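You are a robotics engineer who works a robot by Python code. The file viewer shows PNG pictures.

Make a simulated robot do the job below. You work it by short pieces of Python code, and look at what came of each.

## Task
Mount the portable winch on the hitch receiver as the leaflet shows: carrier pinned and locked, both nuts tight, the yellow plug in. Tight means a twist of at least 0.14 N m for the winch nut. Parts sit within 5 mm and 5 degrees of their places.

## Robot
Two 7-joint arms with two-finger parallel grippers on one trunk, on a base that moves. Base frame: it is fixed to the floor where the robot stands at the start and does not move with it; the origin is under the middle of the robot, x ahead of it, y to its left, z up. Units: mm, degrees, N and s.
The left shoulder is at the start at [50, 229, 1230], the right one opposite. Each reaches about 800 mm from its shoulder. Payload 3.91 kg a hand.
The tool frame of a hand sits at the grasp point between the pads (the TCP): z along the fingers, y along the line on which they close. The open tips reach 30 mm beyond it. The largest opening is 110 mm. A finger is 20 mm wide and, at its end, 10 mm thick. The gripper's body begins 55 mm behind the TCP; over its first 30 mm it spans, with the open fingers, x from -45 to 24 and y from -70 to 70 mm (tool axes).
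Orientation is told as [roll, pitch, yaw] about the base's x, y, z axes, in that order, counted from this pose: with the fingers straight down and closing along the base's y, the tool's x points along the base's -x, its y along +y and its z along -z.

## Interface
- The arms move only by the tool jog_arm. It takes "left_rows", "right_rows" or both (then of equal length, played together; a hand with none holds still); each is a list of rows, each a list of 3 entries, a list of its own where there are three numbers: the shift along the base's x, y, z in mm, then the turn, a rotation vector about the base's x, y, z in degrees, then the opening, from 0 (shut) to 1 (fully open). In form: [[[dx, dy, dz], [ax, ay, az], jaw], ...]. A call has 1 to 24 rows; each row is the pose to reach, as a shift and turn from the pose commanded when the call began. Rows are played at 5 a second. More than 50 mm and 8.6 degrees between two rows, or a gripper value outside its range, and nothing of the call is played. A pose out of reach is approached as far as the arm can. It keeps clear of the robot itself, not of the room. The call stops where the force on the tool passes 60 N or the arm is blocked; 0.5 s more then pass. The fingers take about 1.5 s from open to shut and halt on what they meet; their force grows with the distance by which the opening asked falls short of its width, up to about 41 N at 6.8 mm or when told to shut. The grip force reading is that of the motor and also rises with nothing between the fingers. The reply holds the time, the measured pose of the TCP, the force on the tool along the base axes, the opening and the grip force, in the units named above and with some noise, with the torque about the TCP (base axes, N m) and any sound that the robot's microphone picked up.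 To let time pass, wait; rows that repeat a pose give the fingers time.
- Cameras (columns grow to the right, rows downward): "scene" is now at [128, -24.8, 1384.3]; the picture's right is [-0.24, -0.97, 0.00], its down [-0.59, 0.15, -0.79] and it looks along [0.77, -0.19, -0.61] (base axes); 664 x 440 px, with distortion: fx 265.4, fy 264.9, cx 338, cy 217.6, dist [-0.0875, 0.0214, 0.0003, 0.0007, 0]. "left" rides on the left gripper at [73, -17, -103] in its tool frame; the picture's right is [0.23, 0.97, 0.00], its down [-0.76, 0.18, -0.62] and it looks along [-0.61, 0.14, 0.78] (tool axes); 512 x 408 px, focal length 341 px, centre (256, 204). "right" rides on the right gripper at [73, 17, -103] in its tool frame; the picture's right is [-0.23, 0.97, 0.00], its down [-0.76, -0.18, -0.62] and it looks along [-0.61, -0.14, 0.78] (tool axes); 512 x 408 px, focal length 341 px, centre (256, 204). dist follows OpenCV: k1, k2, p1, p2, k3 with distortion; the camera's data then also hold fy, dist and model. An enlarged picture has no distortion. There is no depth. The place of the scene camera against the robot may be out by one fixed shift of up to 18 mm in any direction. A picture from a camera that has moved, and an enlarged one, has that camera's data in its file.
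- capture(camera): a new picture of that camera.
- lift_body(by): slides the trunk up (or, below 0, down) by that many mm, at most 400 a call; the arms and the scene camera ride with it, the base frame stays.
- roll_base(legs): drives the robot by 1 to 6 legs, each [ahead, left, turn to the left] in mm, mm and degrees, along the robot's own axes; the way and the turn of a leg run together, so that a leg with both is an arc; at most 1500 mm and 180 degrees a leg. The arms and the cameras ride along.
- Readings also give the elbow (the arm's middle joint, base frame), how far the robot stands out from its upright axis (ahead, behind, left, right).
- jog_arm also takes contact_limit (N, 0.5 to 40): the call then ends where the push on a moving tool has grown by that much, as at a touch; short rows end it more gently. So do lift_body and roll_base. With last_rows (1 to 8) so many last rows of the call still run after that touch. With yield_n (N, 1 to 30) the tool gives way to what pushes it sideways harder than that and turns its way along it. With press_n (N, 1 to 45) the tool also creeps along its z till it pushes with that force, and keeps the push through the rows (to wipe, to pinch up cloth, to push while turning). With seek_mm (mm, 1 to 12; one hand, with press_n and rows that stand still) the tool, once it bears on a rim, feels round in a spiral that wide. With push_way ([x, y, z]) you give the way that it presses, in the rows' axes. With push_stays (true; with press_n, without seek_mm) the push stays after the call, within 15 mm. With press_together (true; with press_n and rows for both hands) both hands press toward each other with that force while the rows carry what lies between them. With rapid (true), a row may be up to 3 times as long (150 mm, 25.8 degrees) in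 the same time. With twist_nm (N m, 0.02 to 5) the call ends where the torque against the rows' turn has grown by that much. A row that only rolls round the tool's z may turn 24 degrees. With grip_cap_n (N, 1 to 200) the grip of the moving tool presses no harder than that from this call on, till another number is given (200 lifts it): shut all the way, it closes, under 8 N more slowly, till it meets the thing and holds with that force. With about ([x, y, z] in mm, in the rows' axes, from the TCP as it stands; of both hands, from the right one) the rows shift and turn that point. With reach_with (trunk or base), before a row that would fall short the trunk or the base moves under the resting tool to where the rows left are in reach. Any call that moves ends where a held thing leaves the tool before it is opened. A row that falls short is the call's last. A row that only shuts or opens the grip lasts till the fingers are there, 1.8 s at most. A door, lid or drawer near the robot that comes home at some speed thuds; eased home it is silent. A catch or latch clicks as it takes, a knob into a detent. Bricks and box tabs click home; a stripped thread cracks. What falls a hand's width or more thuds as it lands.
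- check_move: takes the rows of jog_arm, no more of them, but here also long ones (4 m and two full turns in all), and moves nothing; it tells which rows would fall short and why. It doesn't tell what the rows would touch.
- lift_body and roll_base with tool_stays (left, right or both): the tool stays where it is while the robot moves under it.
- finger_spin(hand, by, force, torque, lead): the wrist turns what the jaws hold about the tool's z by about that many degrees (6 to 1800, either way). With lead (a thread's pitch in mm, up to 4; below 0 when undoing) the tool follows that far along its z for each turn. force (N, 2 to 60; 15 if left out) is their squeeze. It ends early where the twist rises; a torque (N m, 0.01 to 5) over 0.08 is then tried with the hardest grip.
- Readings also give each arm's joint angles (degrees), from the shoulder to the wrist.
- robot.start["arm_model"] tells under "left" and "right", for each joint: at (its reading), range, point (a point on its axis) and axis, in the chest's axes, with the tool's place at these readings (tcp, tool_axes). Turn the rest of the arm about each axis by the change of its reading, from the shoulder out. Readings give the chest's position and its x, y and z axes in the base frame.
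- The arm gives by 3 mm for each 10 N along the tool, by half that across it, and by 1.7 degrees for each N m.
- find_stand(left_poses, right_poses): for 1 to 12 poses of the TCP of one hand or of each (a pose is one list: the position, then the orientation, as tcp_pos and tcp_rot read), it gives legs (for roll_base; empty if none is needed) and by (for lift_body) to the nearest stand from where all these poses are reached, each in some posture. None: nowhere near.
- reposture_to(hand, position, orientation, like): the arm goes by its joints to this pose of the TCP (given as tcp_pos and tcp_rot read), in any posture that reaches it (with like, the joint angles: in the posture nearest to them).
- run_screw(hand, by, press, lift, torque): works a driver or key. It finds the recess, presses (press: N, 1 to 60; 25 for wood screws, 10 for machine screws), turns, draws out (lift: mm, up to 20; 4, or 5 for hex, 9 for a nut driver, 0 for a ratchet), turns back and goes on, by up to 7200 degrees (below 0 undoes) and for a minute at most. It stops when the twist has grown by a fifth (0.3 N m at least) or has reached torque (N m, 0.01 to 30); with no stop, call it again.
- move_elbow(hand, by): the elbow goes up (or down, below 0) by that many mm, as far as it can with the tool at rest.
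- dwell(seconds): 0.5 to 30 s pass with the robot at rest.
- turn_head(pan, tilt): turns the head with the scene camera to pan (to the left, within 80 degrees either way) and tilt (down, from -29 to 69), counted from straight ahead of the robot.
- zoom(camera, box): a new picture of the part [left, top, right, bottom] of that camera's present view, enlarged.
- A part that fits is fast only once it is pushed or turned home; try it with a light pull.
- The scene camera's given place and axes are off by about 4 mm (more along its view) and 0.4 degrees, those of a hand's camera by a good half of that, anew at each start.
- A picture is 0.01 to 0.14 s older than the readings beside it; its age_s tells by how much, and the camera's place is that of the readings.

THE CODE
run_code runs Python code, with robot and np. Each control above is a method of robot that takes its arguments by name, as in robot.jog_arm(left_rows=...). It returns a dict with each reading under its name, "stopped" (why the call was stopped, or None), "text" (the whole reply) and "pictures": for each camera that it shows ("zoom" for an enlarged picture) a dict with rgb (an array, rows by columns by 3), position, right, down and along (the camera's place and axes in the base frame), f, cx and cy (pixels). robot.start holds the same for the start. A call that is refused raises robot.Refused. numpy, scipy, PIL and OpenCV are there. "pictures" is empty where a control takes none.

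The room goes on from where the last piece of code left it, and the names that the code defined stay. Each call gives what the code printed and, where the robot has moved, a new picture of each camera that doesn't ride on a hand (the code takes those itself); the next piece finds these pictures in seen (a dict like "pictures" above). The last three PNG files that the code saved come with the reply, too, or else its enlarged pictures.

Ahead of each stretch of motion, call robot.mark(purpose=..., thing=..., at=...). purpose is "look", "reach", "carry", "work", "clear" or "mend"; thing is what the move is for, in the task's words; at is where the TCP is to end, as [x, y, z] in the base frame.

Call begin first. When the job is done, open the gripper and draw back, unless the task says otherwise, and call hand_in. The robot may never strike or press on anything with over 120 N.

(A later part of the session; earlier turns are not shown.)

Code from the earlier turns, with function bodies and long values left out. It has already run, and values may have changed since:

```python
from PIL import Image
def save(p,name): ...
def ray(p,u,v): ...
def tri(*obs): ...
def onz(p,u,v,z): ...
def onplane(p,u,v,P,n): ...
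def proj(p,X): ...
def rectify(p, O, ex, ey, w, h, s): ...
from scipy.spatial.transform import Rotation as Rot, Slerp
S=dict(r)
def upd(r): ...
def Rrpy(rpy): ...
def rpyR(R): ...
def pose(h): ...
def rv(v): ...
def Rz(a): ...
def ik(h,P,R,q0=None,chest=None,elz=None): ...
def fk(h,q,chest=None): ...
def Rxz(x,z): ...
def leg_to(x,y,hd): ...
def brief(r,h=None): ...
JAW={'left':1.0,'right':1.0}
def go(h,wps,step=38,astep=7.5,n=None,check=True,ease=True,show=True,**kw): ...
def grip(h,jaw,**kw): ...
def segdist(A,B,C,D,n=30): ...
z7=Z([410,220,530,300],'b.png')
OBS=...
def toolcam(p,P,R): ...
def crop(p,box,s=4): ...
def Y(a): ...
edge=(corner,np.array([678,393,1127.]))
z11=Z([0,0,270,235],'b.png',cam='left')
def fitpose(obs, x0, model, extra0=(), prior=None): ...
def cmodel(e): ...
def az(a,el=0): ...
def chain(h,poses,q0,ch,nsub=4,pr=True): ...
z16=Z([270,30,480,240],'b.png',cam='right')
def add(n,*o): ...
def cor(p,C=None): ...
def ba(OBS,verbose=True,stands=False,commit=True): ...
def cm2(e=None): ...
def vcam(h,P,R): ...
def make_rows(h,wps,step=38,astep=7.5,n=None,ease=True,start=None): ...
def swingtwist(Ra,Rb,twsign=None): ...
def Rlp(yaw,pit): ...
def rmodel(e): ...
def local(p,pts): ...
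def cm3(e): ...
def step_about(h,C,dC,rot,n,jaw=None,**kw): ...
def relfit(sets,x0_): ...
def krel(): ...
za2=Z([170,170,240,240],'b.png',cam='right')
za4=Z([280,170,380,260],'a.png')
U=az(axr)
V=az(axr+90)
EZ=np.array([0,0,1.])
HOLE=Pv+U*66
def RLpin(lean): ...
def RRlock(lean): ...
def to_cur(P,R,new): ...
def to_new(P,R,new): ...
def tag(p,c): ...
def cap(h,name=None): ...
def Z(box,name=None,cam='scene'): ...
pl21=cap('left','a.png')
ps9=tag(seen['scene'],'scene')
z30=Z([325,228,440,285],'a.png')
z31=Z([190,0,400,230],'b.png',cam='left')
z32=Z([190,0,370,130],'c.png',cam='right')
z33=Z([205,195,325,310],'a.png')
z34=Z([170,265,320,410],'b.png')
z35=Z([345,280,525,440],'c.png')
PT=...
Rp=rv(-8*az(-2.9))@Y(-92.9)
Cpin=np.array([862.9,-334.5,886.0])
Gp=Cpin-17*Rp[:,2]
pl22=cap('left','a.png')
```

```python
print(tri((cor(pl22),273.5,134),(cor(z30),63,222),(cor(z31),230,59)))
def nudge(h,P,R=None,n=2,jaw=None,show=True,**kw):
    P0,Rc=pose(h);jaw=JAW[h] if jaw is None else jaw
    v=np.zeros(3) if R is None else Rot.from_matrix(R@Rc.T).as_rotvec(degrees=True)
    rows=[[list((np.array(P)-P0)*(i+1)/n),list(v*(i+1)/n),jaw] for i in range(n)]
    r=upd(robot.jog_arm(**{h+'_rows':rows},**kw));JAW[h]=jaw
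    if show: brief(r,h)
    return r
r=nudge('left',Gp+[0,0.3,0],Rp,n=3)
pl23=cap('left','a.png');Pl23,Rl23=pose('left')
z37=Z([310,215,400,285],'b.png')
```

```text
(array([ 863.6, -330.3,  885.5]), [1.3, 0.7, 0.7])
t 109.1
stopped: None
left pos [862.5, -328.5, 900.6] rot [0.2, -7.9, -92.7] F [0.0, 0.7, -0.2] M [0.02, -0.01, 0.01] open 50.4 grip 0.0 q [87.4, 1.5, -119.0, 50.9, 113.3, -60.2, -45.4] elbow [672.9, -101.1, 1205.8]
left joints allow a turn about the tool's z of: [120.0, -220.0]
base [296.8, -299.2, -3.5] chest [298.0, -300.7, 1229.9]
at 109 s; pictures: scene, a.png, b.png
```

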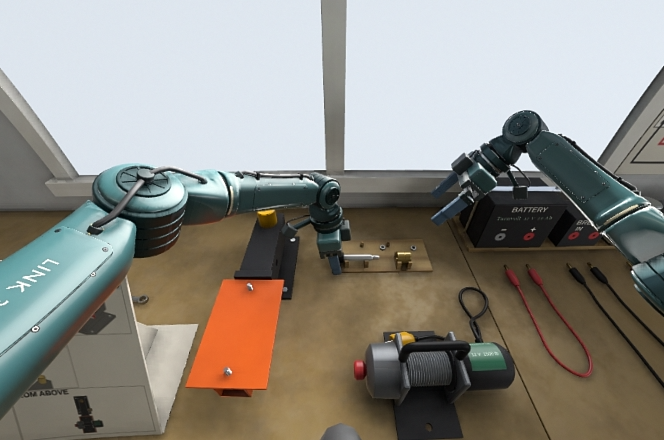

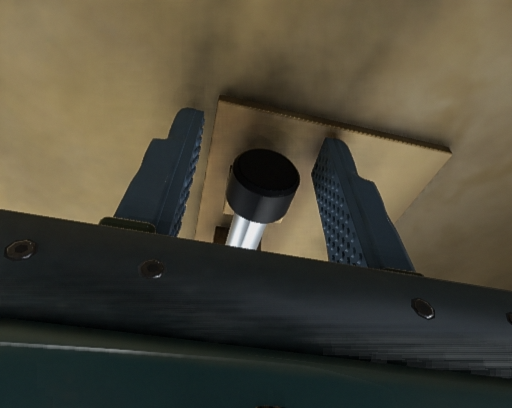

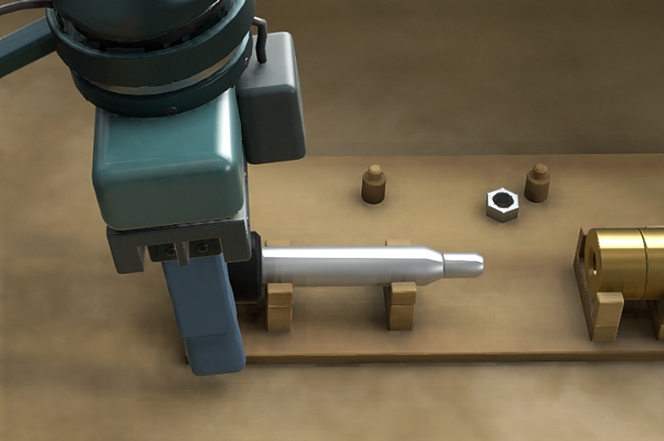

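```python
r=upd(robot.jog_arm(left_rows=[[[0.3,-4,0],[0,0,0],0.33],[[0.3,-4,0],[0,0,0],0]]));JAW['left']=0;brief(r,'left')
pl24=cap('left','a.png');Pl24,Rl24=pose('left')
z38=Z([310,215,400,285],'b.png')
robot.mark(purpose='carry',thing='pin',at=list(HOLE+V*150+EZ*15))
r=upd(robot.jog_arm(left_rows=[[[0,0,6],[0,0,0],0],[[0,0,18],[0,0,0],0],[[0,0,35],[0,0,0],0]]));brief(r,'left')
pl25=cap('left','c.png');Pl25,Rl25=pose('left')
```

```text
t 109.7
stopped: None
left pos [865.5, -333.1, 901.9] rot [0.3, -8.0, -92.6] F [2.5, -0.3, 0.9] M [-0.08, -0.02, -0.01] open 26.7 grip 41.3 q [87.0, 0.7, -118.7, 49.5, 113.3, -60.6, -45.7] elbow [670.0, -112.4, 1204.3]
left joints allow a turn about the tool's z of: [120.0, -220.0]
base [296.9, -299.1, -3.5] chest [298.2, -300.4, 1229.9]
t 110.8
stopped: None
left pos [864.5, -331.2, 935.6] rot [0.2, -7.8, -92.7] F [0.6, -0.4, -0.7] M [0.03, 0.02, 0.01] open 26.7 grip 40.8 q [90.9, 2.6, -116.9, 53.6, 113.1, -63.3, -43.7] elbow [674.0, -97.4, 1225.0]
left joints allow a turn about the tool's z of: [130.0, -220.0]
base [296.8, -299.2, -3.5] chest [298.1, -300.6, 1229.9]
at 111 s; pictures: scene, a.png, b.png, c.png
```

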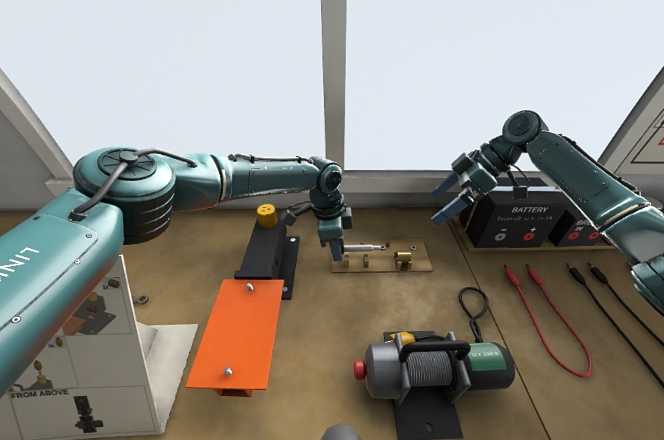

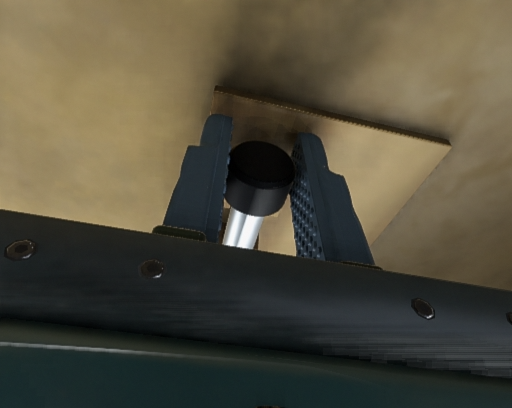

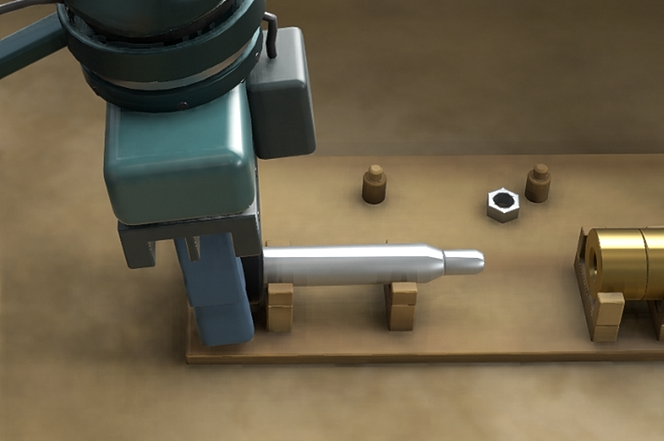

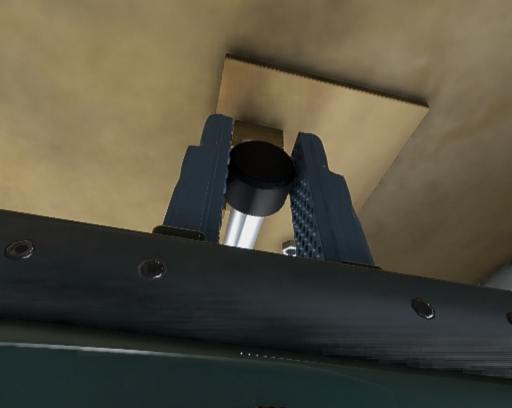

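```python
z39=Z([315,215,405,280],'a.png');z40=Z([220,0,420,150],'b.png',cam='right')
hov=HOLE+V*150+EZ*115
qs=chain('left',[(Pl25,Rp),([835,-300,1030],Rp),(hov,Rp),(HOLE+V*143+EZ*16,Rp),(HOLE+V*50+EZ*16,Rp)],S['left_joint angles'],None)
for q in qs:
    pts=fk('left',q)[2];print('     clear',round(segdist(pts[3],pts[5],*edge)),round(segdist(pts[1],pts[3],*edge)))
```

```text
l [ 864. -331.  936.] [  91.    3. -117.   53.  113.  -63.  -45.] err 0 el [ 672.  -98. 1224.] marg 26.0
   l [ 835. -300. 1030.] [ 104.   13. -115.   73.  115.  -67.  -37.] err 0 el [ 664.  -39. 1295.] marg 32.0
   l [ 830.  -15. 1046.] [ 111.   52. -121.   85.  112.  -74.  -64.] err 0 el [ 570.  147. 1294.] marg 26.0
   l [829. -22. 947.] [ 100.   49. -124.   83.  109.  -62.  -64.] err 0 el [ 589.  136. 1257.] marg 23.0
   l [ 824. -115.  947.] [ 100.   39. -124.   86.  108.  -59.  -51.] err 0 el [ 622.   92. 1264.] marg 23.0
     clear 120 120
     clear 165 168
     clear 138 198
     clear 75 156
     clear 84 146
at 111 s; pictures: a.png, b.png
```

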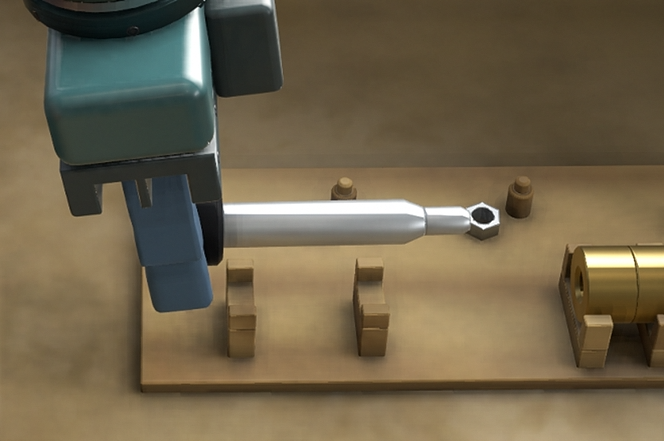

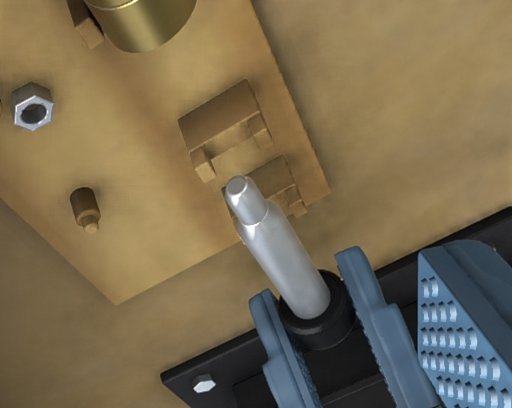

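```python
tp,e=tri((cor(z39),472,220),(cor(z40),236,186));print(tp,e)
PTIP=Rl25.T@(tp-Pl25);print('tip in tool',PTIP.round(1),'from cradle pose',(Rl24.T@(PT['pintip']-Pl24)).round(1),'head',(Rl24.T@(PT['pinhead']-Pl24)).round(1))
print('shank at head',tri((cor(z39),224,225),(cor(z40),308,300)))
r=go('left',[([845,-305,1010],Rp,0),([830,-200,1045],Rp,0),(hov,Rp,0)],step=36)
pl26=cap('left','a.png');Pl26,Rl26=pose('left')
```

```text
[ 857.3 -437.7  919.4] [0.0, 0.0]
tip in tool [-103.5   -2.3   30.5] from cradle pose [-101.4   -3.2   30.7] head [ 5.2 -2.6 16.5]
shank at head (array([ 861.4, -350. ,  919.2]), [0.1, 0.1])
13 rows
t 114.6
stopped: None
left pos [829.3, -18.5, 1045.4] rot [-0.3, -8.4, -92.8] F [0.0, 0.5, -1.0] M [0.07, 0.0, -0.01] open 26.7 grip 41.1 q [111.9, 51.7, -122.1, 85.1, 112.6, -73.5, -63.3] elbow [569.8, 148.1, 1297.1]
left joints allow a turn about the tool's z of: [110.0, -240.0]
base [296.8, -299.2, -3.5] chest [298.1, -300.6, 1229.5]
at 115 s; pictures: scene, a.png
```

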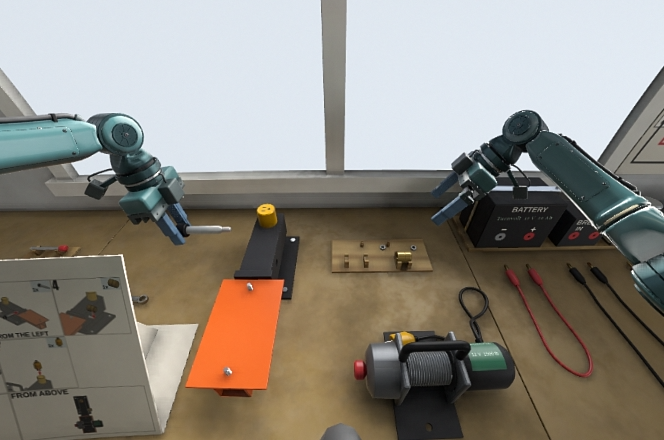

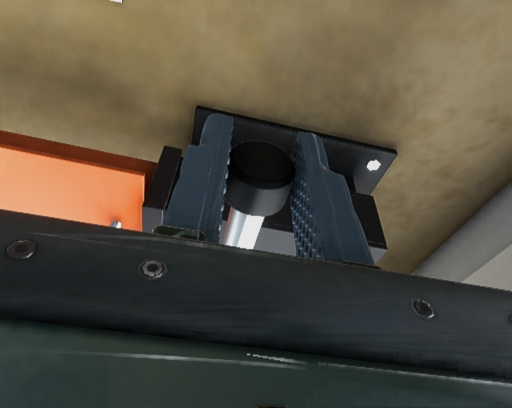

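```python
z41=Z([170,195,260,255],'a.png')
for n,uv in (('baseFL',(198,107)),('baseBL',(397,151)),('boltBL',(373.5,165)),('colFL',(143,205)),('colBL',(163,208))): print(n,PT[n],proj(cor(pl26),PT[n]),uv,onz(cor(pl26),*uv,PT[n][2])-PT[n])
print('tip',Pl26+Rl26@PTIP,proj(cor(z41),Pl26+Rl26@PTIP))
HL=np.array([822.2,-134.6,931.0])
Rp2=Rz(-0.4)@Rp
Ppre=HL+V*10-Rp2@PTIP;print(Ppre)
r=go('left',[(Ppre+V*4+EZ*40,Rp2,0),(Ppre,Rp2,0)],step=25)
Pl27,Rl27=pose('left');print('tip',(Pl27+Rl27@PTIP-HL)@np.column_stack([U,V,EZ]))
z42=Z([180,215,300,295],'b.png');z43=Z([0,110,200,300],'c.png')
```

```text
baseFL [ 776.8 -104.7  863.7] [195.1 109.5] (198, 107) [2.5 3.1 0. ]
baseBL [ 978.7 -115.9  859.7] [399.5 151.9] (397, 151) [-2.9  0.6  0. ]
boltBL [ 958.4 -129.8  865.8] [375.3 163.3] (373.5, 165) [-0.8 -2.4  0. ]
colFL [ 756.4 -125.5  967.7] [142.9 205.9] (143, 205) [0.1 1.  0. ]
colBL [ 771.  -126.3  967.9] [163.1 209.7] (163, 208) [0.  1.9 0. ]
tip [ 821.64022255 -125.13491579 1030.33837511] [466.6 254.8]
[831.20003883 -18.14922784 946.81967263]
6 rows
t 116.3
stopped: None
left pos [831.0, -15.5, 949.3] rot [0.1, -7.7, -93.4] F [0.0, 0.2, -2.0] M [0.04, -0.01, -0.04] open 26.7 grip 40.8 q [101.4, 49.6, -124.6, 82.5, 109.2, -62.1, -64.9] elbow [587.0, 137.1, 1256.2]
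left joints allow a turn about the tool's z of: [110.0, -240.0]
base [296.8, -299.2, -3.5] chest [298.6, -299.7, 1225.6]
tip [-0.48513509 12.72113932  1.91756983]
at 116 s; pictures: scene, a.png, b.png, c.png
```

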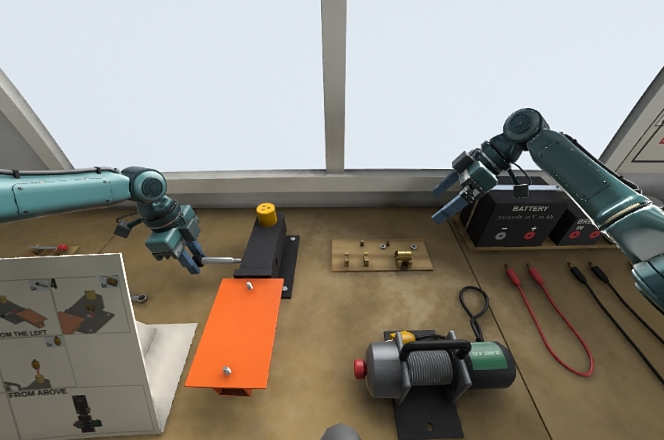

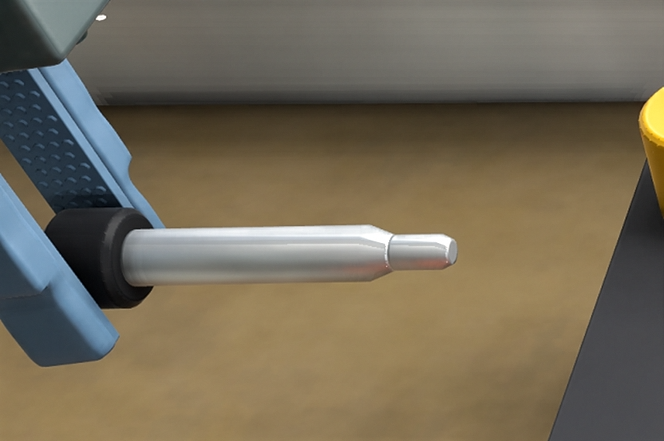

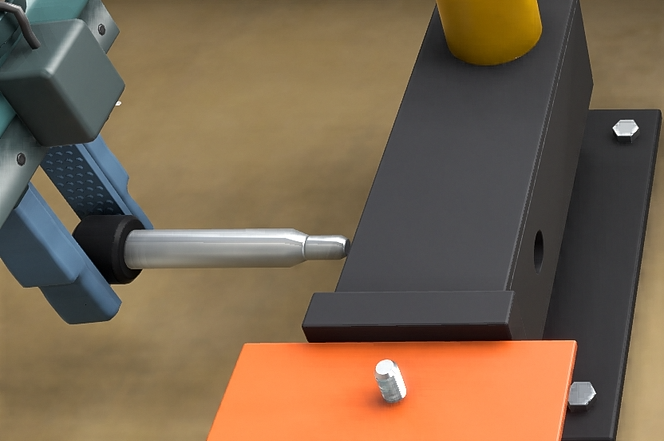

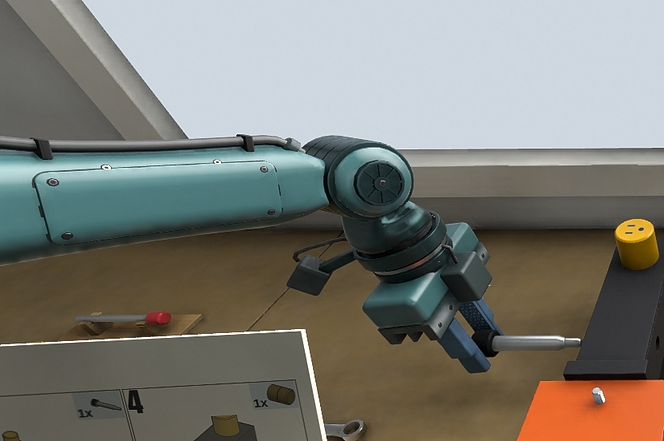

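```python
robot.mark(purpose='work',thing='pin',at=list(Pl27-V*100))
def pinrel():
    P,R=pose('left');v=(P+R@PTIP-HL)@np.column_stack([U,V,EZ]);print('tip rel',v.round(1));return v
rows=[[list(-V*d+EZ*(-0.3)),[0,0,0],0] for d in (6,12,18,26,34,42,50,60,70,78,86,94,100,104,108)]
r=upd(robot.jog_arm(left_rows=rows,contact_limit=10));brief(r,'left');pinrel()
z42=Z([205,215,325,295],'b.png');pl28=cap('left','a.png')
```

```text
t 121.6
stopped: stopped in row 15 (left hand): the force on the tool changed by as much as was asked; the commanded pose now lies on the row's line, as far along as the tool got
left pos [824.3, -118.5, 947.2] rot [0.1, -7.4, -93.5] F [-0.1, 3.8, -2.6] M [0.03, 0.0, -0.14] open 26.7 grip 41.4 q [99.4, 39.0, -121.8, 86.3, 106.0, -59.9, -49.8] elbow [623.8, 90.4, 1258.1]
left joints allow a turn about the tool's z of: [120.0, -230.0]
stopped in row 15 (left hand): the force on the tool changed by as much as was asked; the commanded pose now lies on the row's line, as far along as the tool got
base [296.8, -299.2, -3.5] chest [299.8, -299.4, 1229.4]
tip rel [ -1.4 -90.4  -0.7]
at 122 s; pictures: scene, b.png, a.png
```

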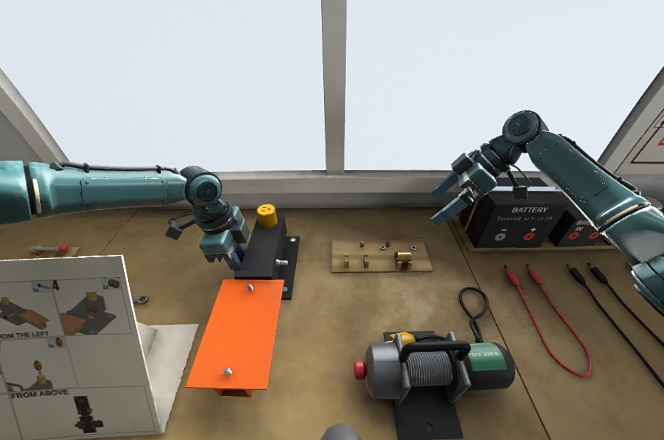

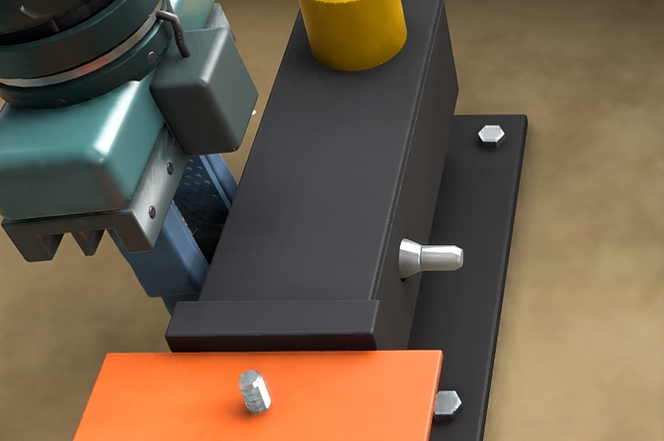

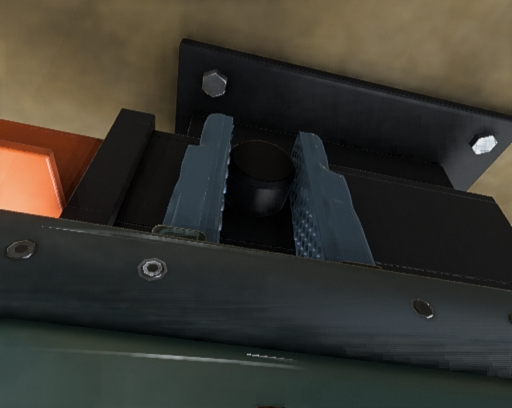

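```python
z44=Z([385,240,425,278],'a.png');z45=Z([235,0,325,40],'b.png',cam='right')
Image.fromarray(z31['rgb']).crop((110,270,220,380)).resize((660,660),Image.BICUBIC).save('c.png')
```

```text
at 122 s; pictures: a.png, b.png, c.png
```

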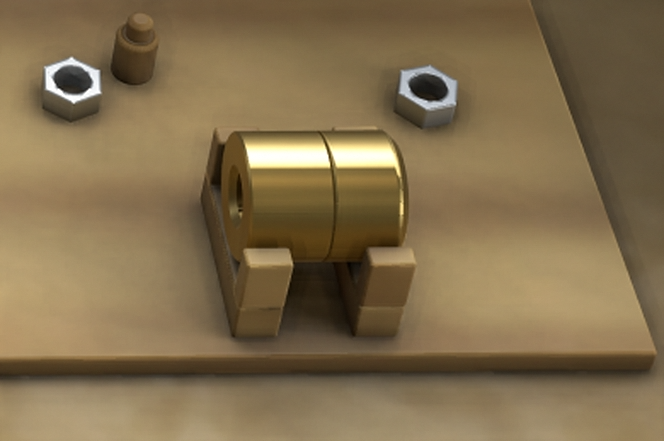

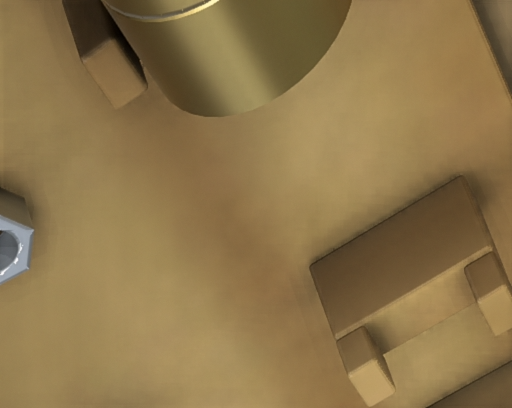

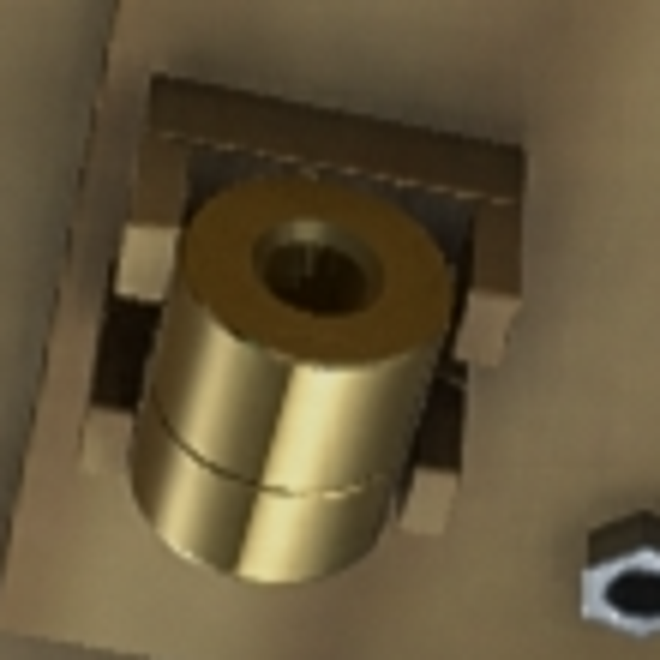

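```python
c31=lambda u,v:(cor(z31),110+u/6,270+v/6)
LK=tri((cor(z44),236,196),c31(317,264),(cor(z7),415,152),(cor(z16),162,297));print('hole',LK)
Ft=np.column_stack([U,V,EZ])
for n,a,b in (('p1 outer L',(246,265),(124,228)),('p1 outer R',(293,265),(117,293)),('p1 inner L',(243,248),(175,232)),('p2 outer L',(370,265),(90,410)),('p2 outer R',(416,265),(83,470)),('base outer L bot',(232,336),(152,78)),('base outer L top',(237,309),(147,133))):
    X,e=tri((cor(z44),*a),c31(*b));print(n,((X-LK[0])@Ft).round(1),e)
for uv in [(409,190),(330,190)]: print(((onplane(cor(z44),*uv,LK[0],U)-LK[0])@Ft).round(1))
o,d=ray(cor(z44),320,131);print('radius',np.linalg.norm(np.cross(d,V)@(o-LK[0]))/np.linalg.norm(np.cross(d,V)))
o,d=ray(cor(z44),320,262);print('radius',np.linalg.norm(np.cross(d,V)@(o-LK[0]))/np.linalg.norm(np.cross(d,V)))
```

```text
hole (array([ 855.4, -481.1,  884.6]), [0.5, 0.7, 0.1, 1.1])
p1 outer L [-20.1   1.9   1.1] [0.3, 0.3]
p1 outer R [-19.4  -8.3  -0.2] [0.2, 0.2]
p1 inner L [-14.9   1.6   0.2] [0.1, 0.1]
p2 outer L [-19.7 -24.7   0.3] [0.5, 0.5]
p2 outer R [-19.  -34.8  -0.6] [0.5, 0.5]
base outer L bot [-19.6   1.4 -23.1] [0.3, 0.3]
base outer L top [-19.3   1.4 -14.4] [0.4, 0.4]
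[  0.  -37.1   0.9]
[  0.  -19.8   1.2]
radius 13.492872396340625
radius 14.553530002839018
at 122 s; pictures: none, as the robot has not moved
```

```python
print('battery board',onz(cor(ps9),468,251,860),onz(cor(ps9),478,246,866),onz(cor(ps9),452,218,860))
LKc=LK[0].copy();RLk=RRlock(35)
Glk=LKc-V*18.6-EZ*6-RLk@[10,0,30];print(Glk,'wrist',Glk-RLk[:,2]*190,'cam',Glk+RLk@[73,17,-103])
chain('right',[(pose('right')),(Glk+EZ*45,RLk),(Glk,RLk),(Glk+EZ*50,RLk),(Glk+(HOLE-V*70-LKc),RLk),(Glk+(HOLE-V*37-LKc),RLk)],S['right_joint angles'],None)
robot.mark(purpose='reach',thing='lock',at=list(Glk))
r=go('right',[(Glk+EZ*70-V*5,RLk,0.45),(Glk+EZ*28,RLk,0.33)],step=28)
pr22=cap('right','a.png');Pr22,Rr22=pose('right')
z46=Z([385,228,445,278],'b.png')
```

```text
battery board [ 879.3 -683.9  860. ] [ 889.4 -715.4  866. ] [1014.8 -694.   860. ]
[ 853.81032492 -508.66998063  908.91032569] wrist [ 847.53702472 -617.4687955  1064.54921411] cam [ 829.99550559 -626.37074536  951.4119064 ]
   r [ 872. -566. 1050.] [ 68.  38. -52.  64.  95. -88. -50.] err 0 el [ 564. -725. 1147.] marg 27.0
   r [ 854. -509.  954.] [ 59.  34. -55.  66.  92. -80. -69.] err 0 el [ 560. -703. 1101.] marg 35.0
   r [ 854. -509.  909.] [ 56.  31. -55.  61.  91. -76. -73.] err 0 el [ 557. -693. 1085.] marg 39.0
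   r [ 854. -509.  959.] [ 59.  33. -54.  66.  92. -81. -68.] err 0 el [ 560. -703. 1101.] marg 34.0
   r [ 816. -262.  955.] [ 60.  11. -64.  73.  77. -70. -40.] err 0 el [ 602. -587. 1081.] marg 34.0
   r [ 818. -229.  955.] [ 60.   5. -64.  68.  75. -69. -39.] err 0 el [ 608. -558. 1083.] marg 28.0
7 rows
t 123.9
stopped: None
right pos [855.2, -510.3, 936.6] rot [-0.3, -35.0, 87.1] F [0.6, -0.6, -0.3] M [-0.02, 0.0, -0.03] open 35.7 grip 0.0 q [57.2, 32.2, -53.7, 63.6, 90.9, -79.3, -71.2] elbow [555.7, -697.3, 1092.5]
right joints allow a turn about the tool's z of: [240.0, -100.0]
base [296.8, -299.2, -3.5] chest [299.8, -299.4, 1229.4]
at 124 s; pictures: scene, a.png, b.png
```

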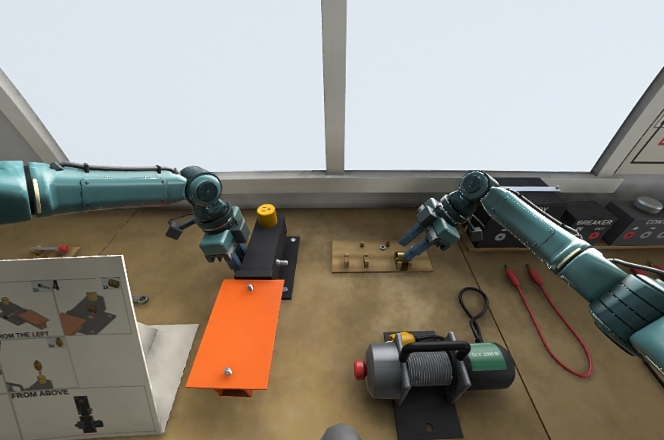

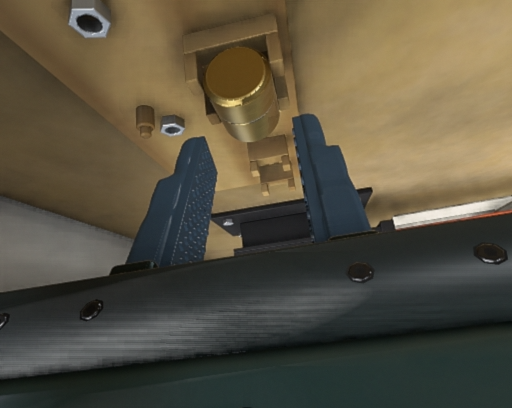

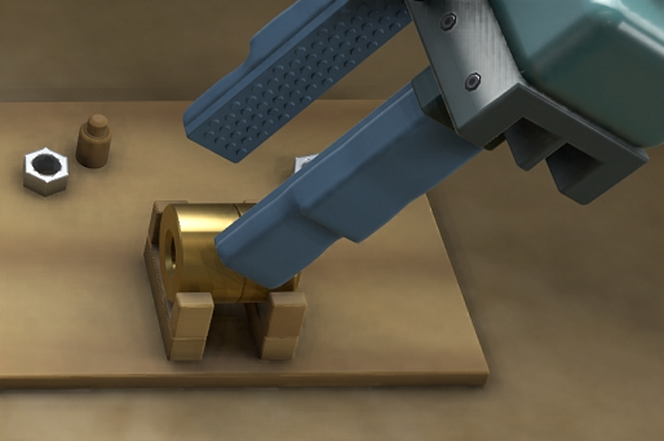

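```python
z47=Z([165,5,345,165],'a.png',cam='right')
Xf,e=tri((cor(z46),237,163),(cor(pr22),204,136.5));print('far low corner',((Xf-LKc)@Ft).round(1),e,'in tool',(Rr22.T@(Xf-Pr22)).round(1))
Xh,e=tri((cor(z46),187,139),(cor(pr22),217,175));print('far high corner',((Xh-LKc)@Ft).round(1),e,'in tool',(Rr22.T@(Xh-Pr22)).round(1))
tc=toolcam(pr22,Pr22,Rr22)
a=onplane(tc,204,136.5,[0,0,30],[0,0,1]);b=onplane(tc,292,117,[0,0,30],[0,0,1]);print(a,b,(a+b)/2)
print('lock rear face',((onplane(cor(pr22),235,72,LKc-V*35,V)-LKc)@Ft).round(1),((onplane(cor(pr22),235,72,LKc,EZ)-LKc)@Ft).round(1))
print('TCP rel target',((Pr22-Glk)@Ft).round(1))
```

```text
far low corner [ 18.6 -19.4  18.2] [1.1, 1.1] in tool [ 11.5 -17.1  33.3]
far high corner [18.2 -3.2 29.7] [1.8, 1.8] in tool [ -8.4 -16.7  33.2]
[ 12.2 -17.1  30. ] [12.7 20.9 30. ] [12.45  1.9  30.  ]
lock rear face [ -0.1 -35.    2.4] [  0.4 -32.    0. ]
TCP rel target [ 1.5 -1.5 27.7]
at 124 s; pictures: a.png
```

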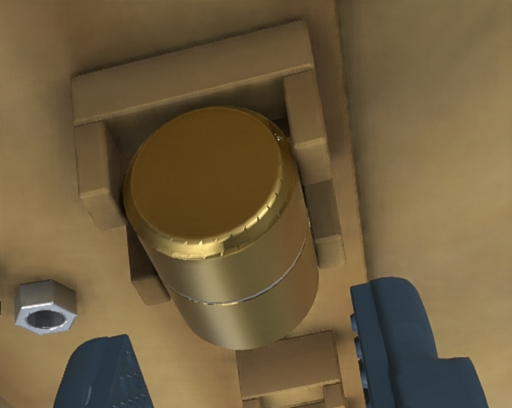

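```python
rows=[[list(V*0.9+U*0.3-EZ*d),[0,0,0],0.33] for d in (5,11,16,19,21,23,24.5)]
r=upd(robot.jog_arm(right_rows=rows,contact_limit=4));brief(r,'right');print(((pose('right')[0]-Pr22)@Ft).round(1))
pr23=cap('right','a.png');Pr23,Rr23=pose('right')
z48=Z([385,236,435,278],'b.png')
```

```text
t 126.2
stopped: stopped in row 7 (right hand): the force on the tool changed by as much as was asked; the commanded pose now lies on the row's line, as far along as the tool got
right pos [856.4, -508.9, 913.1] rot [-0.3, -35.0, 87.1] F [-0.2, -0.8, 0.5] M [-0.02, 0.01, 0.0] open 35.7 grip 0.1 q [55.6, 30.8, -53.9, 61.0, 90.1, -77.6, -73.5] elbow [556.2, -688.7, 1084.2]
right joints allow a turn about the tool's z of: [240.0, -90.0]
stopped in row 7 (right hand): the force on the tool changed by as much as was asked; the commanded pose now lies on the row's line, as far along as the tool got
base [296.8, -299.2, -3.5] chest [299.6, -299.8, 1229.4]
[  1.1   1.5 -23.5]
at 126 s; pictures: scene, a.png, b.png
```

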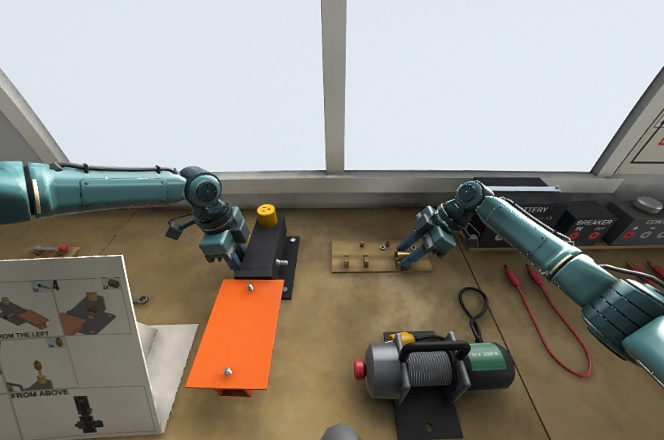

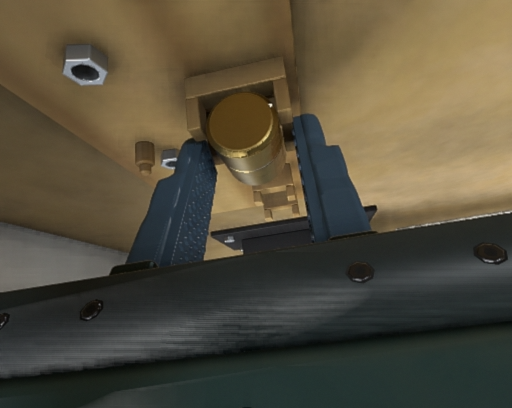

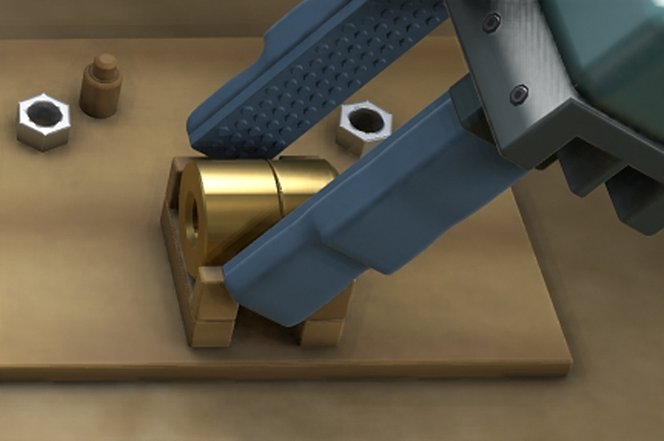

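```python
d=list(-V*0.7-U*0.7)
r=upd(robot.jog_arm(right_rows=[[d,[0,0,0],0.3],[d,[0,0,0],0]]));JAW['right']=0;brief(r,'right')
pr24=cap('right','a.png');Pr24,Rr24=pose('right')
robot.mark(purpose='carry',thing='lock',at=list(Pr24+(HOLE-V*66-LKc)))
if 24<r['right_opening']<30:
    r=upd(robot.jog_arm(right_rows=[[[0,0,5],[0,0,0],0],[[0,0,16],[0,0,0],0],[[0,0,35],[0,0,0],0]]));brief(r,'right')
pr25=cap('right','b.png');Pr25,Rr25=pose('right')
z49=Z([385,226,435,272],'c.png')
```

```text
t 127.0
stopped: None
right pos [856.5, -509.2, 913.1] rot [-0.3, -35.0, 87.2] F [1.5, 0.0, 0.3] M [0.01, -0.07, 0.01] open 27.0 grip 41.2 q [55.5, 31.0, -53.8, 61.3, 90.1, -77.4, -73.4] elbow [555.4, -690.8, 1085.8]
right joints allow a turn about the tool's z of: [240.0, -90.0]
base [296.8, -299.2, -3.5] chest [300.0, -299.8, 1229.4]
t 128.1
stopped: None
right pos [856.1, -507.2, 948.2] rot [-0.2, -35.0, 87.0] F [0.2, -0.9, -1.7] M [-0.01, -0.01, 0.0] open 27.3 grip 41.1 q [57.7, 32.3, -52.8, 64.8, 90.5, -80.5, -69.7] elbow [559.2, -698.1, 1098.1]
right joints allow a turn about the tool's z of: [240.0, -100.0]
base [296.8, -299.2, -3.5] chest [299.8, -299.8, 1229.4]
at 128 s; pictures: scene, a.png, b.png, c.png
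```

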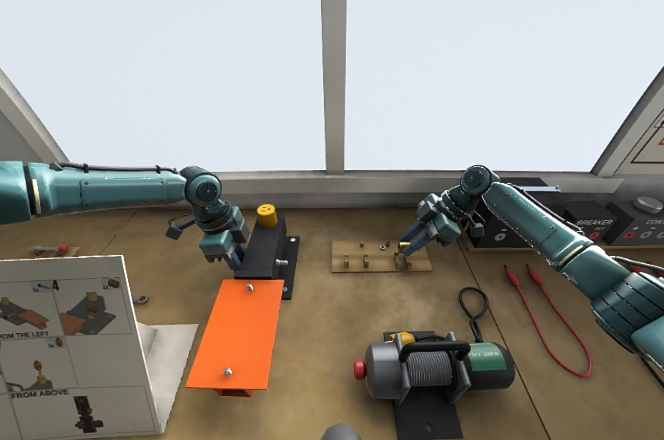

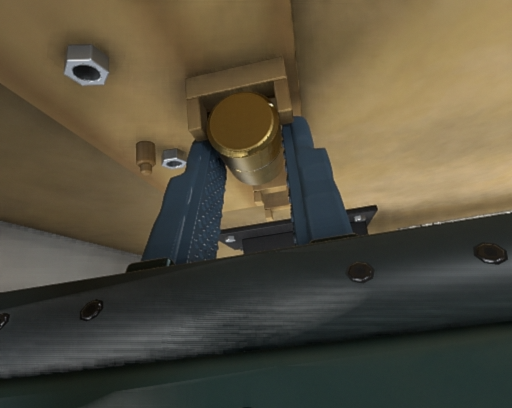

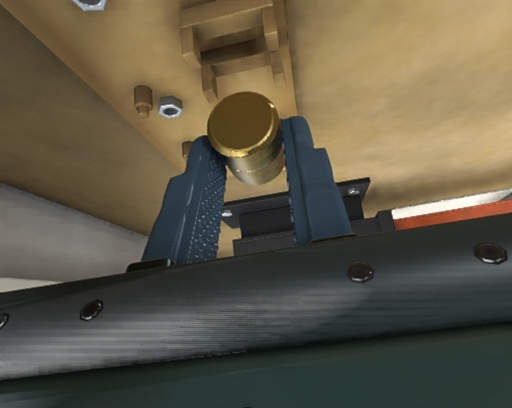

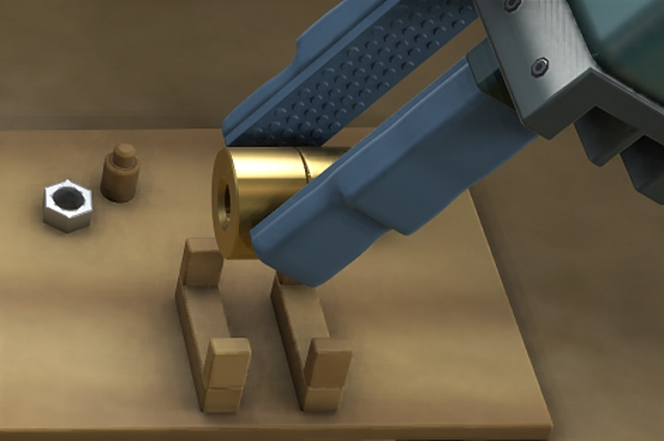

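```python
LH=Rr24.T@(LKc-Pr24)+[0.3,0,0.3];LAX=Rr24.T@V
print(LH.round(1),proj(cor(z49),Pr25+Rr25@LH))
Pl,Rl=pose('left');ptip=Pl+Rl@PTIP;print(ptip,((onplane(cor(z42),461,258,ptip,U)-ptip)@Ft).round(1))
handle=(np.array([589,-418,990.]),np.array([584,-503,990.]))
Rlk=Rr24
Ppre=ptip-V*25-Rlk@LH
r=upd(robot.move_elbow(hand='right',by=70));brief(r,'right')
for q in chain('right',[(Ppre,Rlk),(Ppre+V*45,Rlk)],S['right_joint angles'],None):
    pts=fk('right',q)[2];print(round(segdist(pts[3],pts[5],*handle)),round(segdist(pts[1],pts[3],*handle)))
r=go('right',[(Ppre-V*120+[8,0,14],Rlk,0),(Ppre,Rlk,0)],step=34)
Pr26,Rr26=pose('right');pr26=cap('right','a.png');z50=Z([265,235,335,285],'b.png')
print('hole rel tip',((Pr26+Rr26@LH-ptip)@Ft).round(1))
```

```text
[-6.3  2.7 39.7] [217.8 203.1]
[ 815.80111324 -224.87570265  930.81376159] [-0.   3.8  0.4]
t 129.6
stopped: None
right pos [856.4, -506.9, 948.1] rot [-0.2, -35.0, 87.1] F [-0.6, -0.4, -0.9] M [-0.02, -0.01, -0.01] open 27.3 grip 40.5 q [75.8, 37.5, -88.5, 64.9, 116.7, -65.1, -73.5] elbow [572.4, -722.5, 1163.6]
base [296.8, -299.2, -3.5] chest [298.1, -300.4, 1228.2]
   r [ 815. -278.  960.] [ 79.  16. -95.  74. 104. -51. -41.] err 0 el [ 626. -619. 1171.] marg 39.0
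   r [ 818. -233.  960.] [ 79.   9. -95.  68. 104. -51. -39.] err 0 el [ 635. -579. 1169.] marg 32.0
193 213
190 198
10 rows
t 132.0
stopped: None
right pos [813.6, -277.0, 960.9] rot [-0.3, -34.9, 87.1] F [-0.3, 0.2, -2.0] M [-0.04, 0.0, -0.01] open 27.3 grip 40.9 q [79.8, 16.6, -95.3, 75.1, 104.6, -50.8, -40.6] elbow [627.0, -619.9, 1173.7]
right joints allow a turn about the tool's z of: [240.0, -130.0]
base [296.8, -299.2, -3.5] chest [298.1, -300.4, 1228.6]
hole rel tip [ -1.9 -24.3   1.1]
at 132 s; pictures: scene, a.png, b.png
```

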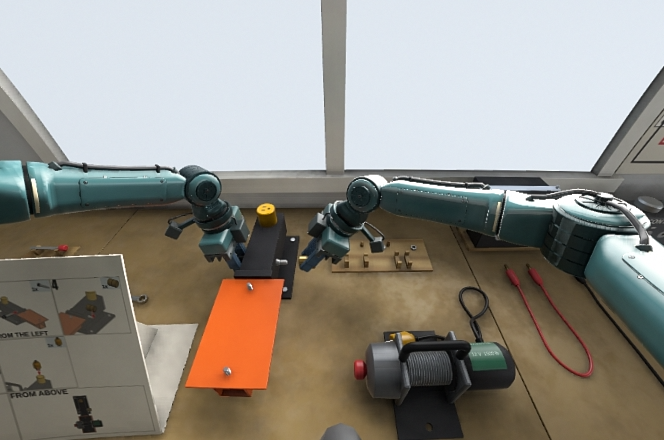

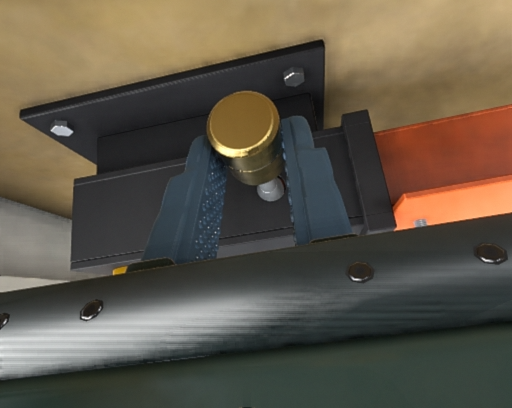

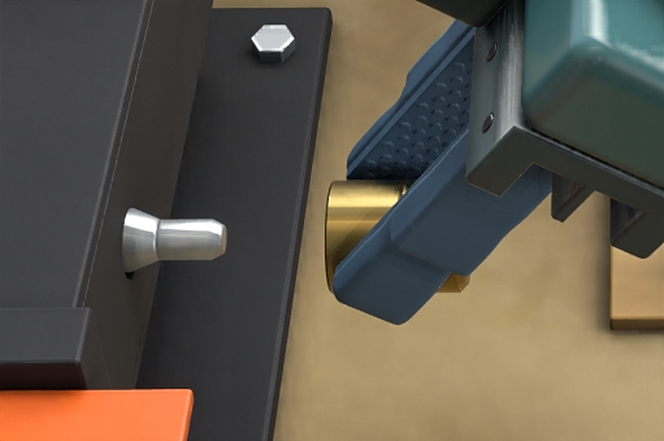

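```python
z51=Z([195,80,325,215],'a.png',cam='right')
c=cor(z51);Hc=Pr26+Rr26@LH
for d in (-35,0,24,38,50): print(d,proj(c,Hc+V*d),proj(c,ptip+V*(d-24)))
for d in (0,24): print(proj(cor(z50),Hc+V*d),proj(cor(z50),ptip+V*(d-24)))
```

```text
-35 [220.3 120.8] [205.6 117.3]
0 [265.1 231.6] [253.1 228.1]
24 [286.6 284.8] [275.9 281.5]
38 [296.8 310.2] [286.9 307.1]
50 [304.6 329.5] [295.1 326.4]
[334.7 242.7] [334.7 239.8]
[238.9 243.8] [239.2 240.9]
at 132 s; pictures: a.png
```

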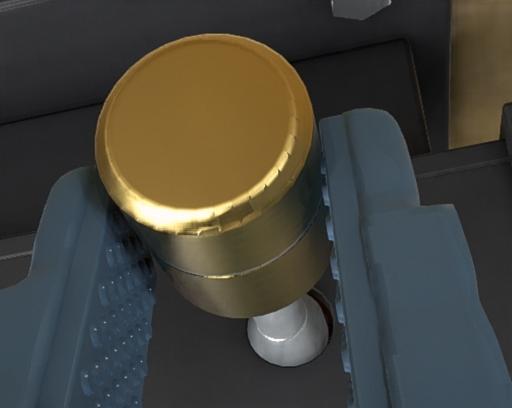

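```python
robot.mark(purpose='work',thing='lock',at=list(Pr26+V*42))
rows=[[list(V*d+U*0.4-EZ*0.7),[0,0,0],0] for d in (8,16,21,25,29,33,37,41,44,47,50)]
r=upd(robot.jog_arm(right_rows=rows,contact_limit=16));brief(r)
P,R=pose('right');print('hole rel tip',((P+R@LH-ptip)@Ft).round(1));pinrel()
z52=Z([265,235,335,285],'b.png');z53=Z([195,80,325,215],'a.png',cam='right')
```

```text
t 134.7
stopped: None
left pos [824.0, -116.7, 948.4] rot [0.2, -7.6, -93.5] F [-1.1, 5.1, -2.1] M [0.01, 0.01, -0.13] open 26.7 grip 41.5 q [99.3, 39.3, -121.7, 86.2, 106.1, -59.9, -50.1] elbow [622.1, 93.5, 1260.4]
right pos [818.1, -233.3, 958.6] rot [-0.2, -34.7, 86.9] F [1.3, -4.9, -0.7] M [-0.02, 0.01, -0.01] open 27.3 grip 40.8 q [79.5, 8.8, -95.6, 68.6, 104.0, -50.3, -38.8] elbow [634.0, -575.6, 1174.4]
right joints allow a turn about the tool's z of: [230.0, -130.0]
heard: snap
base [296.8, -299.1, -3.5] chest [297.5, -300.4, 1229.5]
hole rel tip [ 0.1 19.5 -1.3]
tip rel [ -1.8 -88.7   0.8]
at 135 s; pictures: scene, b.png, a.png
```

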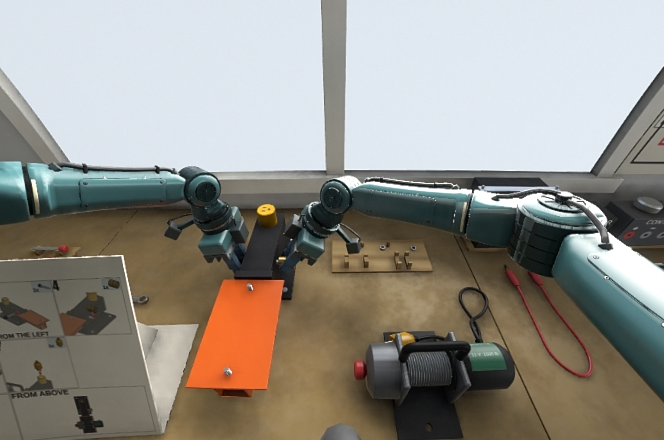

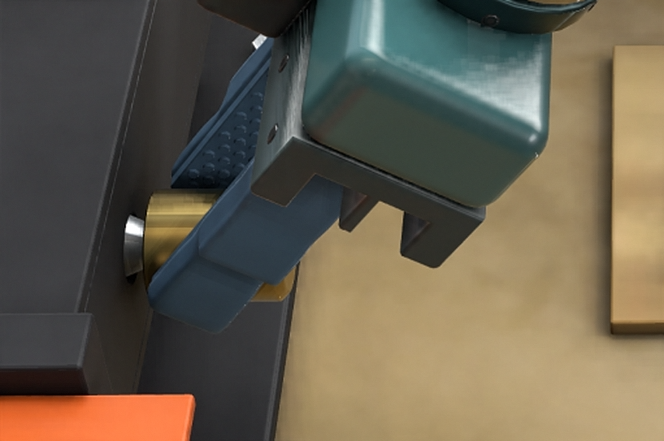

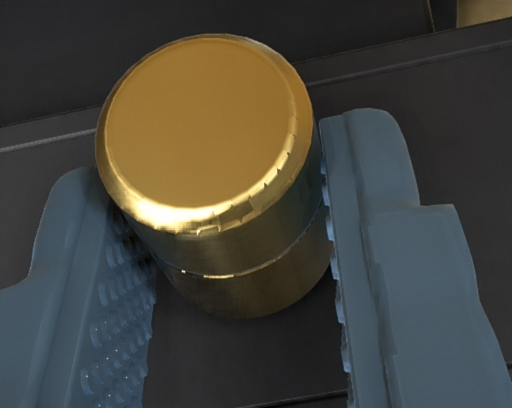

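```python
rows=[[list(-V*d),[0,0,0],0] for d in (3,6,8,10,12,14)]
r=upd(robot.jog_arm(right_rows=rows,contact_limit=13));brief(r)
P,R=pose('right');print('hole rel tip',((P+R@LH-ptip)@Ft).round(1));pinrel()
z52=Z([265,235,335,285],'b.png')
```

```text
t 136.2
stopped: None
left pos [823.2, -118.9, 948.0] rot [0.1, -7.6, -93.5] F [-0.6, 0.8, -1.9] M [0.02, 0.01, -0.12] open 26.7 grip 41.5 q [99.2, 39.2, -121.6, 86.3, 106.1, -59.8, -50.0] elbow [625.2, 93.2, 1260.4]
right pos [817.1, -244.5, 960.6] rot [-0.3, -35.0, 87.0] F [2.8, 1.2, -2.3] M [0.01, -0.07, -0.04] open 27.3 grip 41.3 q [79.3, 11.0, -95.3, 70.6, 103.7, -50.3, -39.1] elbow [633.6, -589.8, 1171.9]
right joints allow a turn about the tool's z of: [240.0, -130.0]
heard: pop
base [296.8, -299.2, -3.5] chest [297.8, -300.4, 1229.5]
hole rel tip [-0.2  8.4  0.9]
tip rel [ -2.5 -90.9   0.4]
at 136 s; pictures: scene, b.png
```

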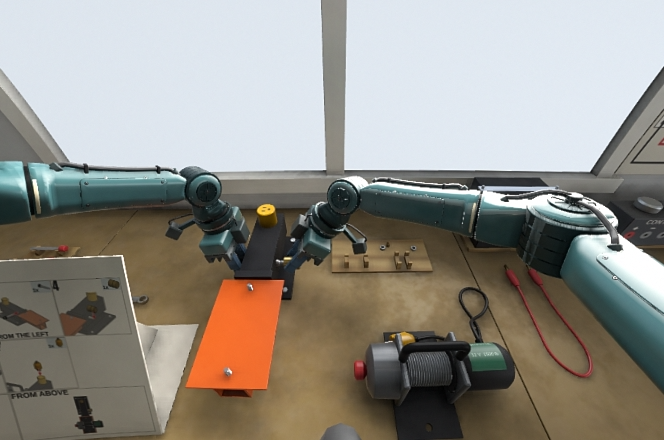

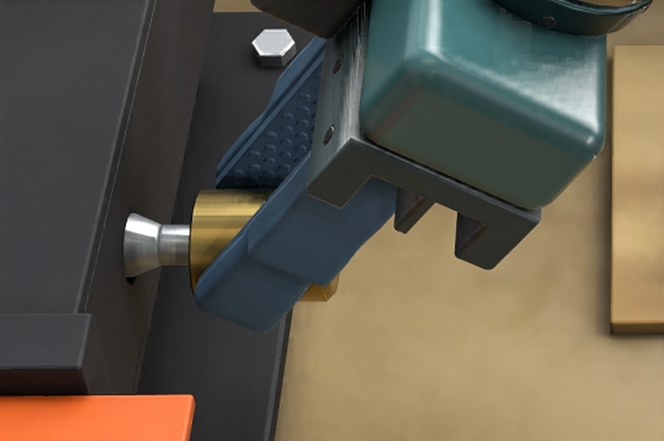

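```python
robot.mark(purpose='mend',thing='lock',at=list(pose('right')[0]+V*12))
r=upd(robot.jog_arm(right_rows=[[list(-V*8),[0,0,0],0],[list(-V*16),[0,0,0],0]]));brief(r,'right')
P,R=pose('right');print('hole rel tip',((P+R@LH-ptip)@Ft).round(1))
z52=Z([265,235,335,285],'a.png')
robot.mark(purpose='work',thing='lock',at=list(P+V*28))
rows=[[list(V*d-U*0.3),[0,0,0],0] for d in (5,10,15,20,24,28,31,34,37,40,43,46)]
r=upd(robot.jog_arm(right_rows=rows,contact_limit=22));brief(r)
P,R=pose('right');print('hole rel tip',((P+R@LH-ptip)@Ft).round(1));pinrel()
z52=Z([265,235,335,285],'b.png');z53=Z([195,80,325,215],'c.png',cam='right')
```

```text
t 137.0
stopped: None
right pos [814.2, -261.1, 960.0] rot [-0.2, -35.0, 87.1] F [0.0, -0.2, -0.1] M [-0.02, 0.02, 0.01] open 27.3 grip 41.1 q [79.1, 13.8, -94.9, 73.0, 103.6, -50.7, -39.7] elbow [629.7, -603.3, 1170.0]
right joints allow a turn about the tool's z of: [240.0, -130.0]
base [296.8, -299.2, -3.5] chest [297.5, -300.6, 1229.5]
hole rel tip [-2.2 -8.3  0.3]
t 140.1
stopped: stopped in row 12 (right hand): the force on the tool changed by as much as was asked; the commanded pose now lies on the row's line, as far along as the tool got
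left pos [825.2, -110.5, 947.3] rot [-0.1, -7.0, -93.3] F [-1.9, -0.1, -0.5] M [0.04, 0.0, -0.1] open 26.7 grip 41.1 q [99.3, 39.6, -121.9, 86.1, 105.6, -60.3, -50.2] elbow [621.5, 93.8, 1262.5]
right pos [817.2, -227.1, 957.9] rot [0.1, -34.3, 86.6] F [2.7, -0.3, -1.6] M [-0.18, -0.03, -0.09] open 27.3 grip 41.5 q [79.1, 7.5, -95.2, 67.2, 103.4, -51.1, -38.4] elbow [636.2, -570.3, 1168.1]
right joints allow a turn about the tool's z of: [230.0, -130.0]
heard: snap
stopped in row 12 (right hand): the force on the tool changed by as much as was asked; the commanded pose now lies on the row's line, as far along as the tool got
base [296.9, -299.1, -3.5] chest [298.9, -300.0, 1230.2]
hole rel tip [-1.2 25.4 -2.2]
tip rel [ -0.7 -82.3  -1.4]
at 140 s; pictures: scene, a.png, b.png, c.png
```

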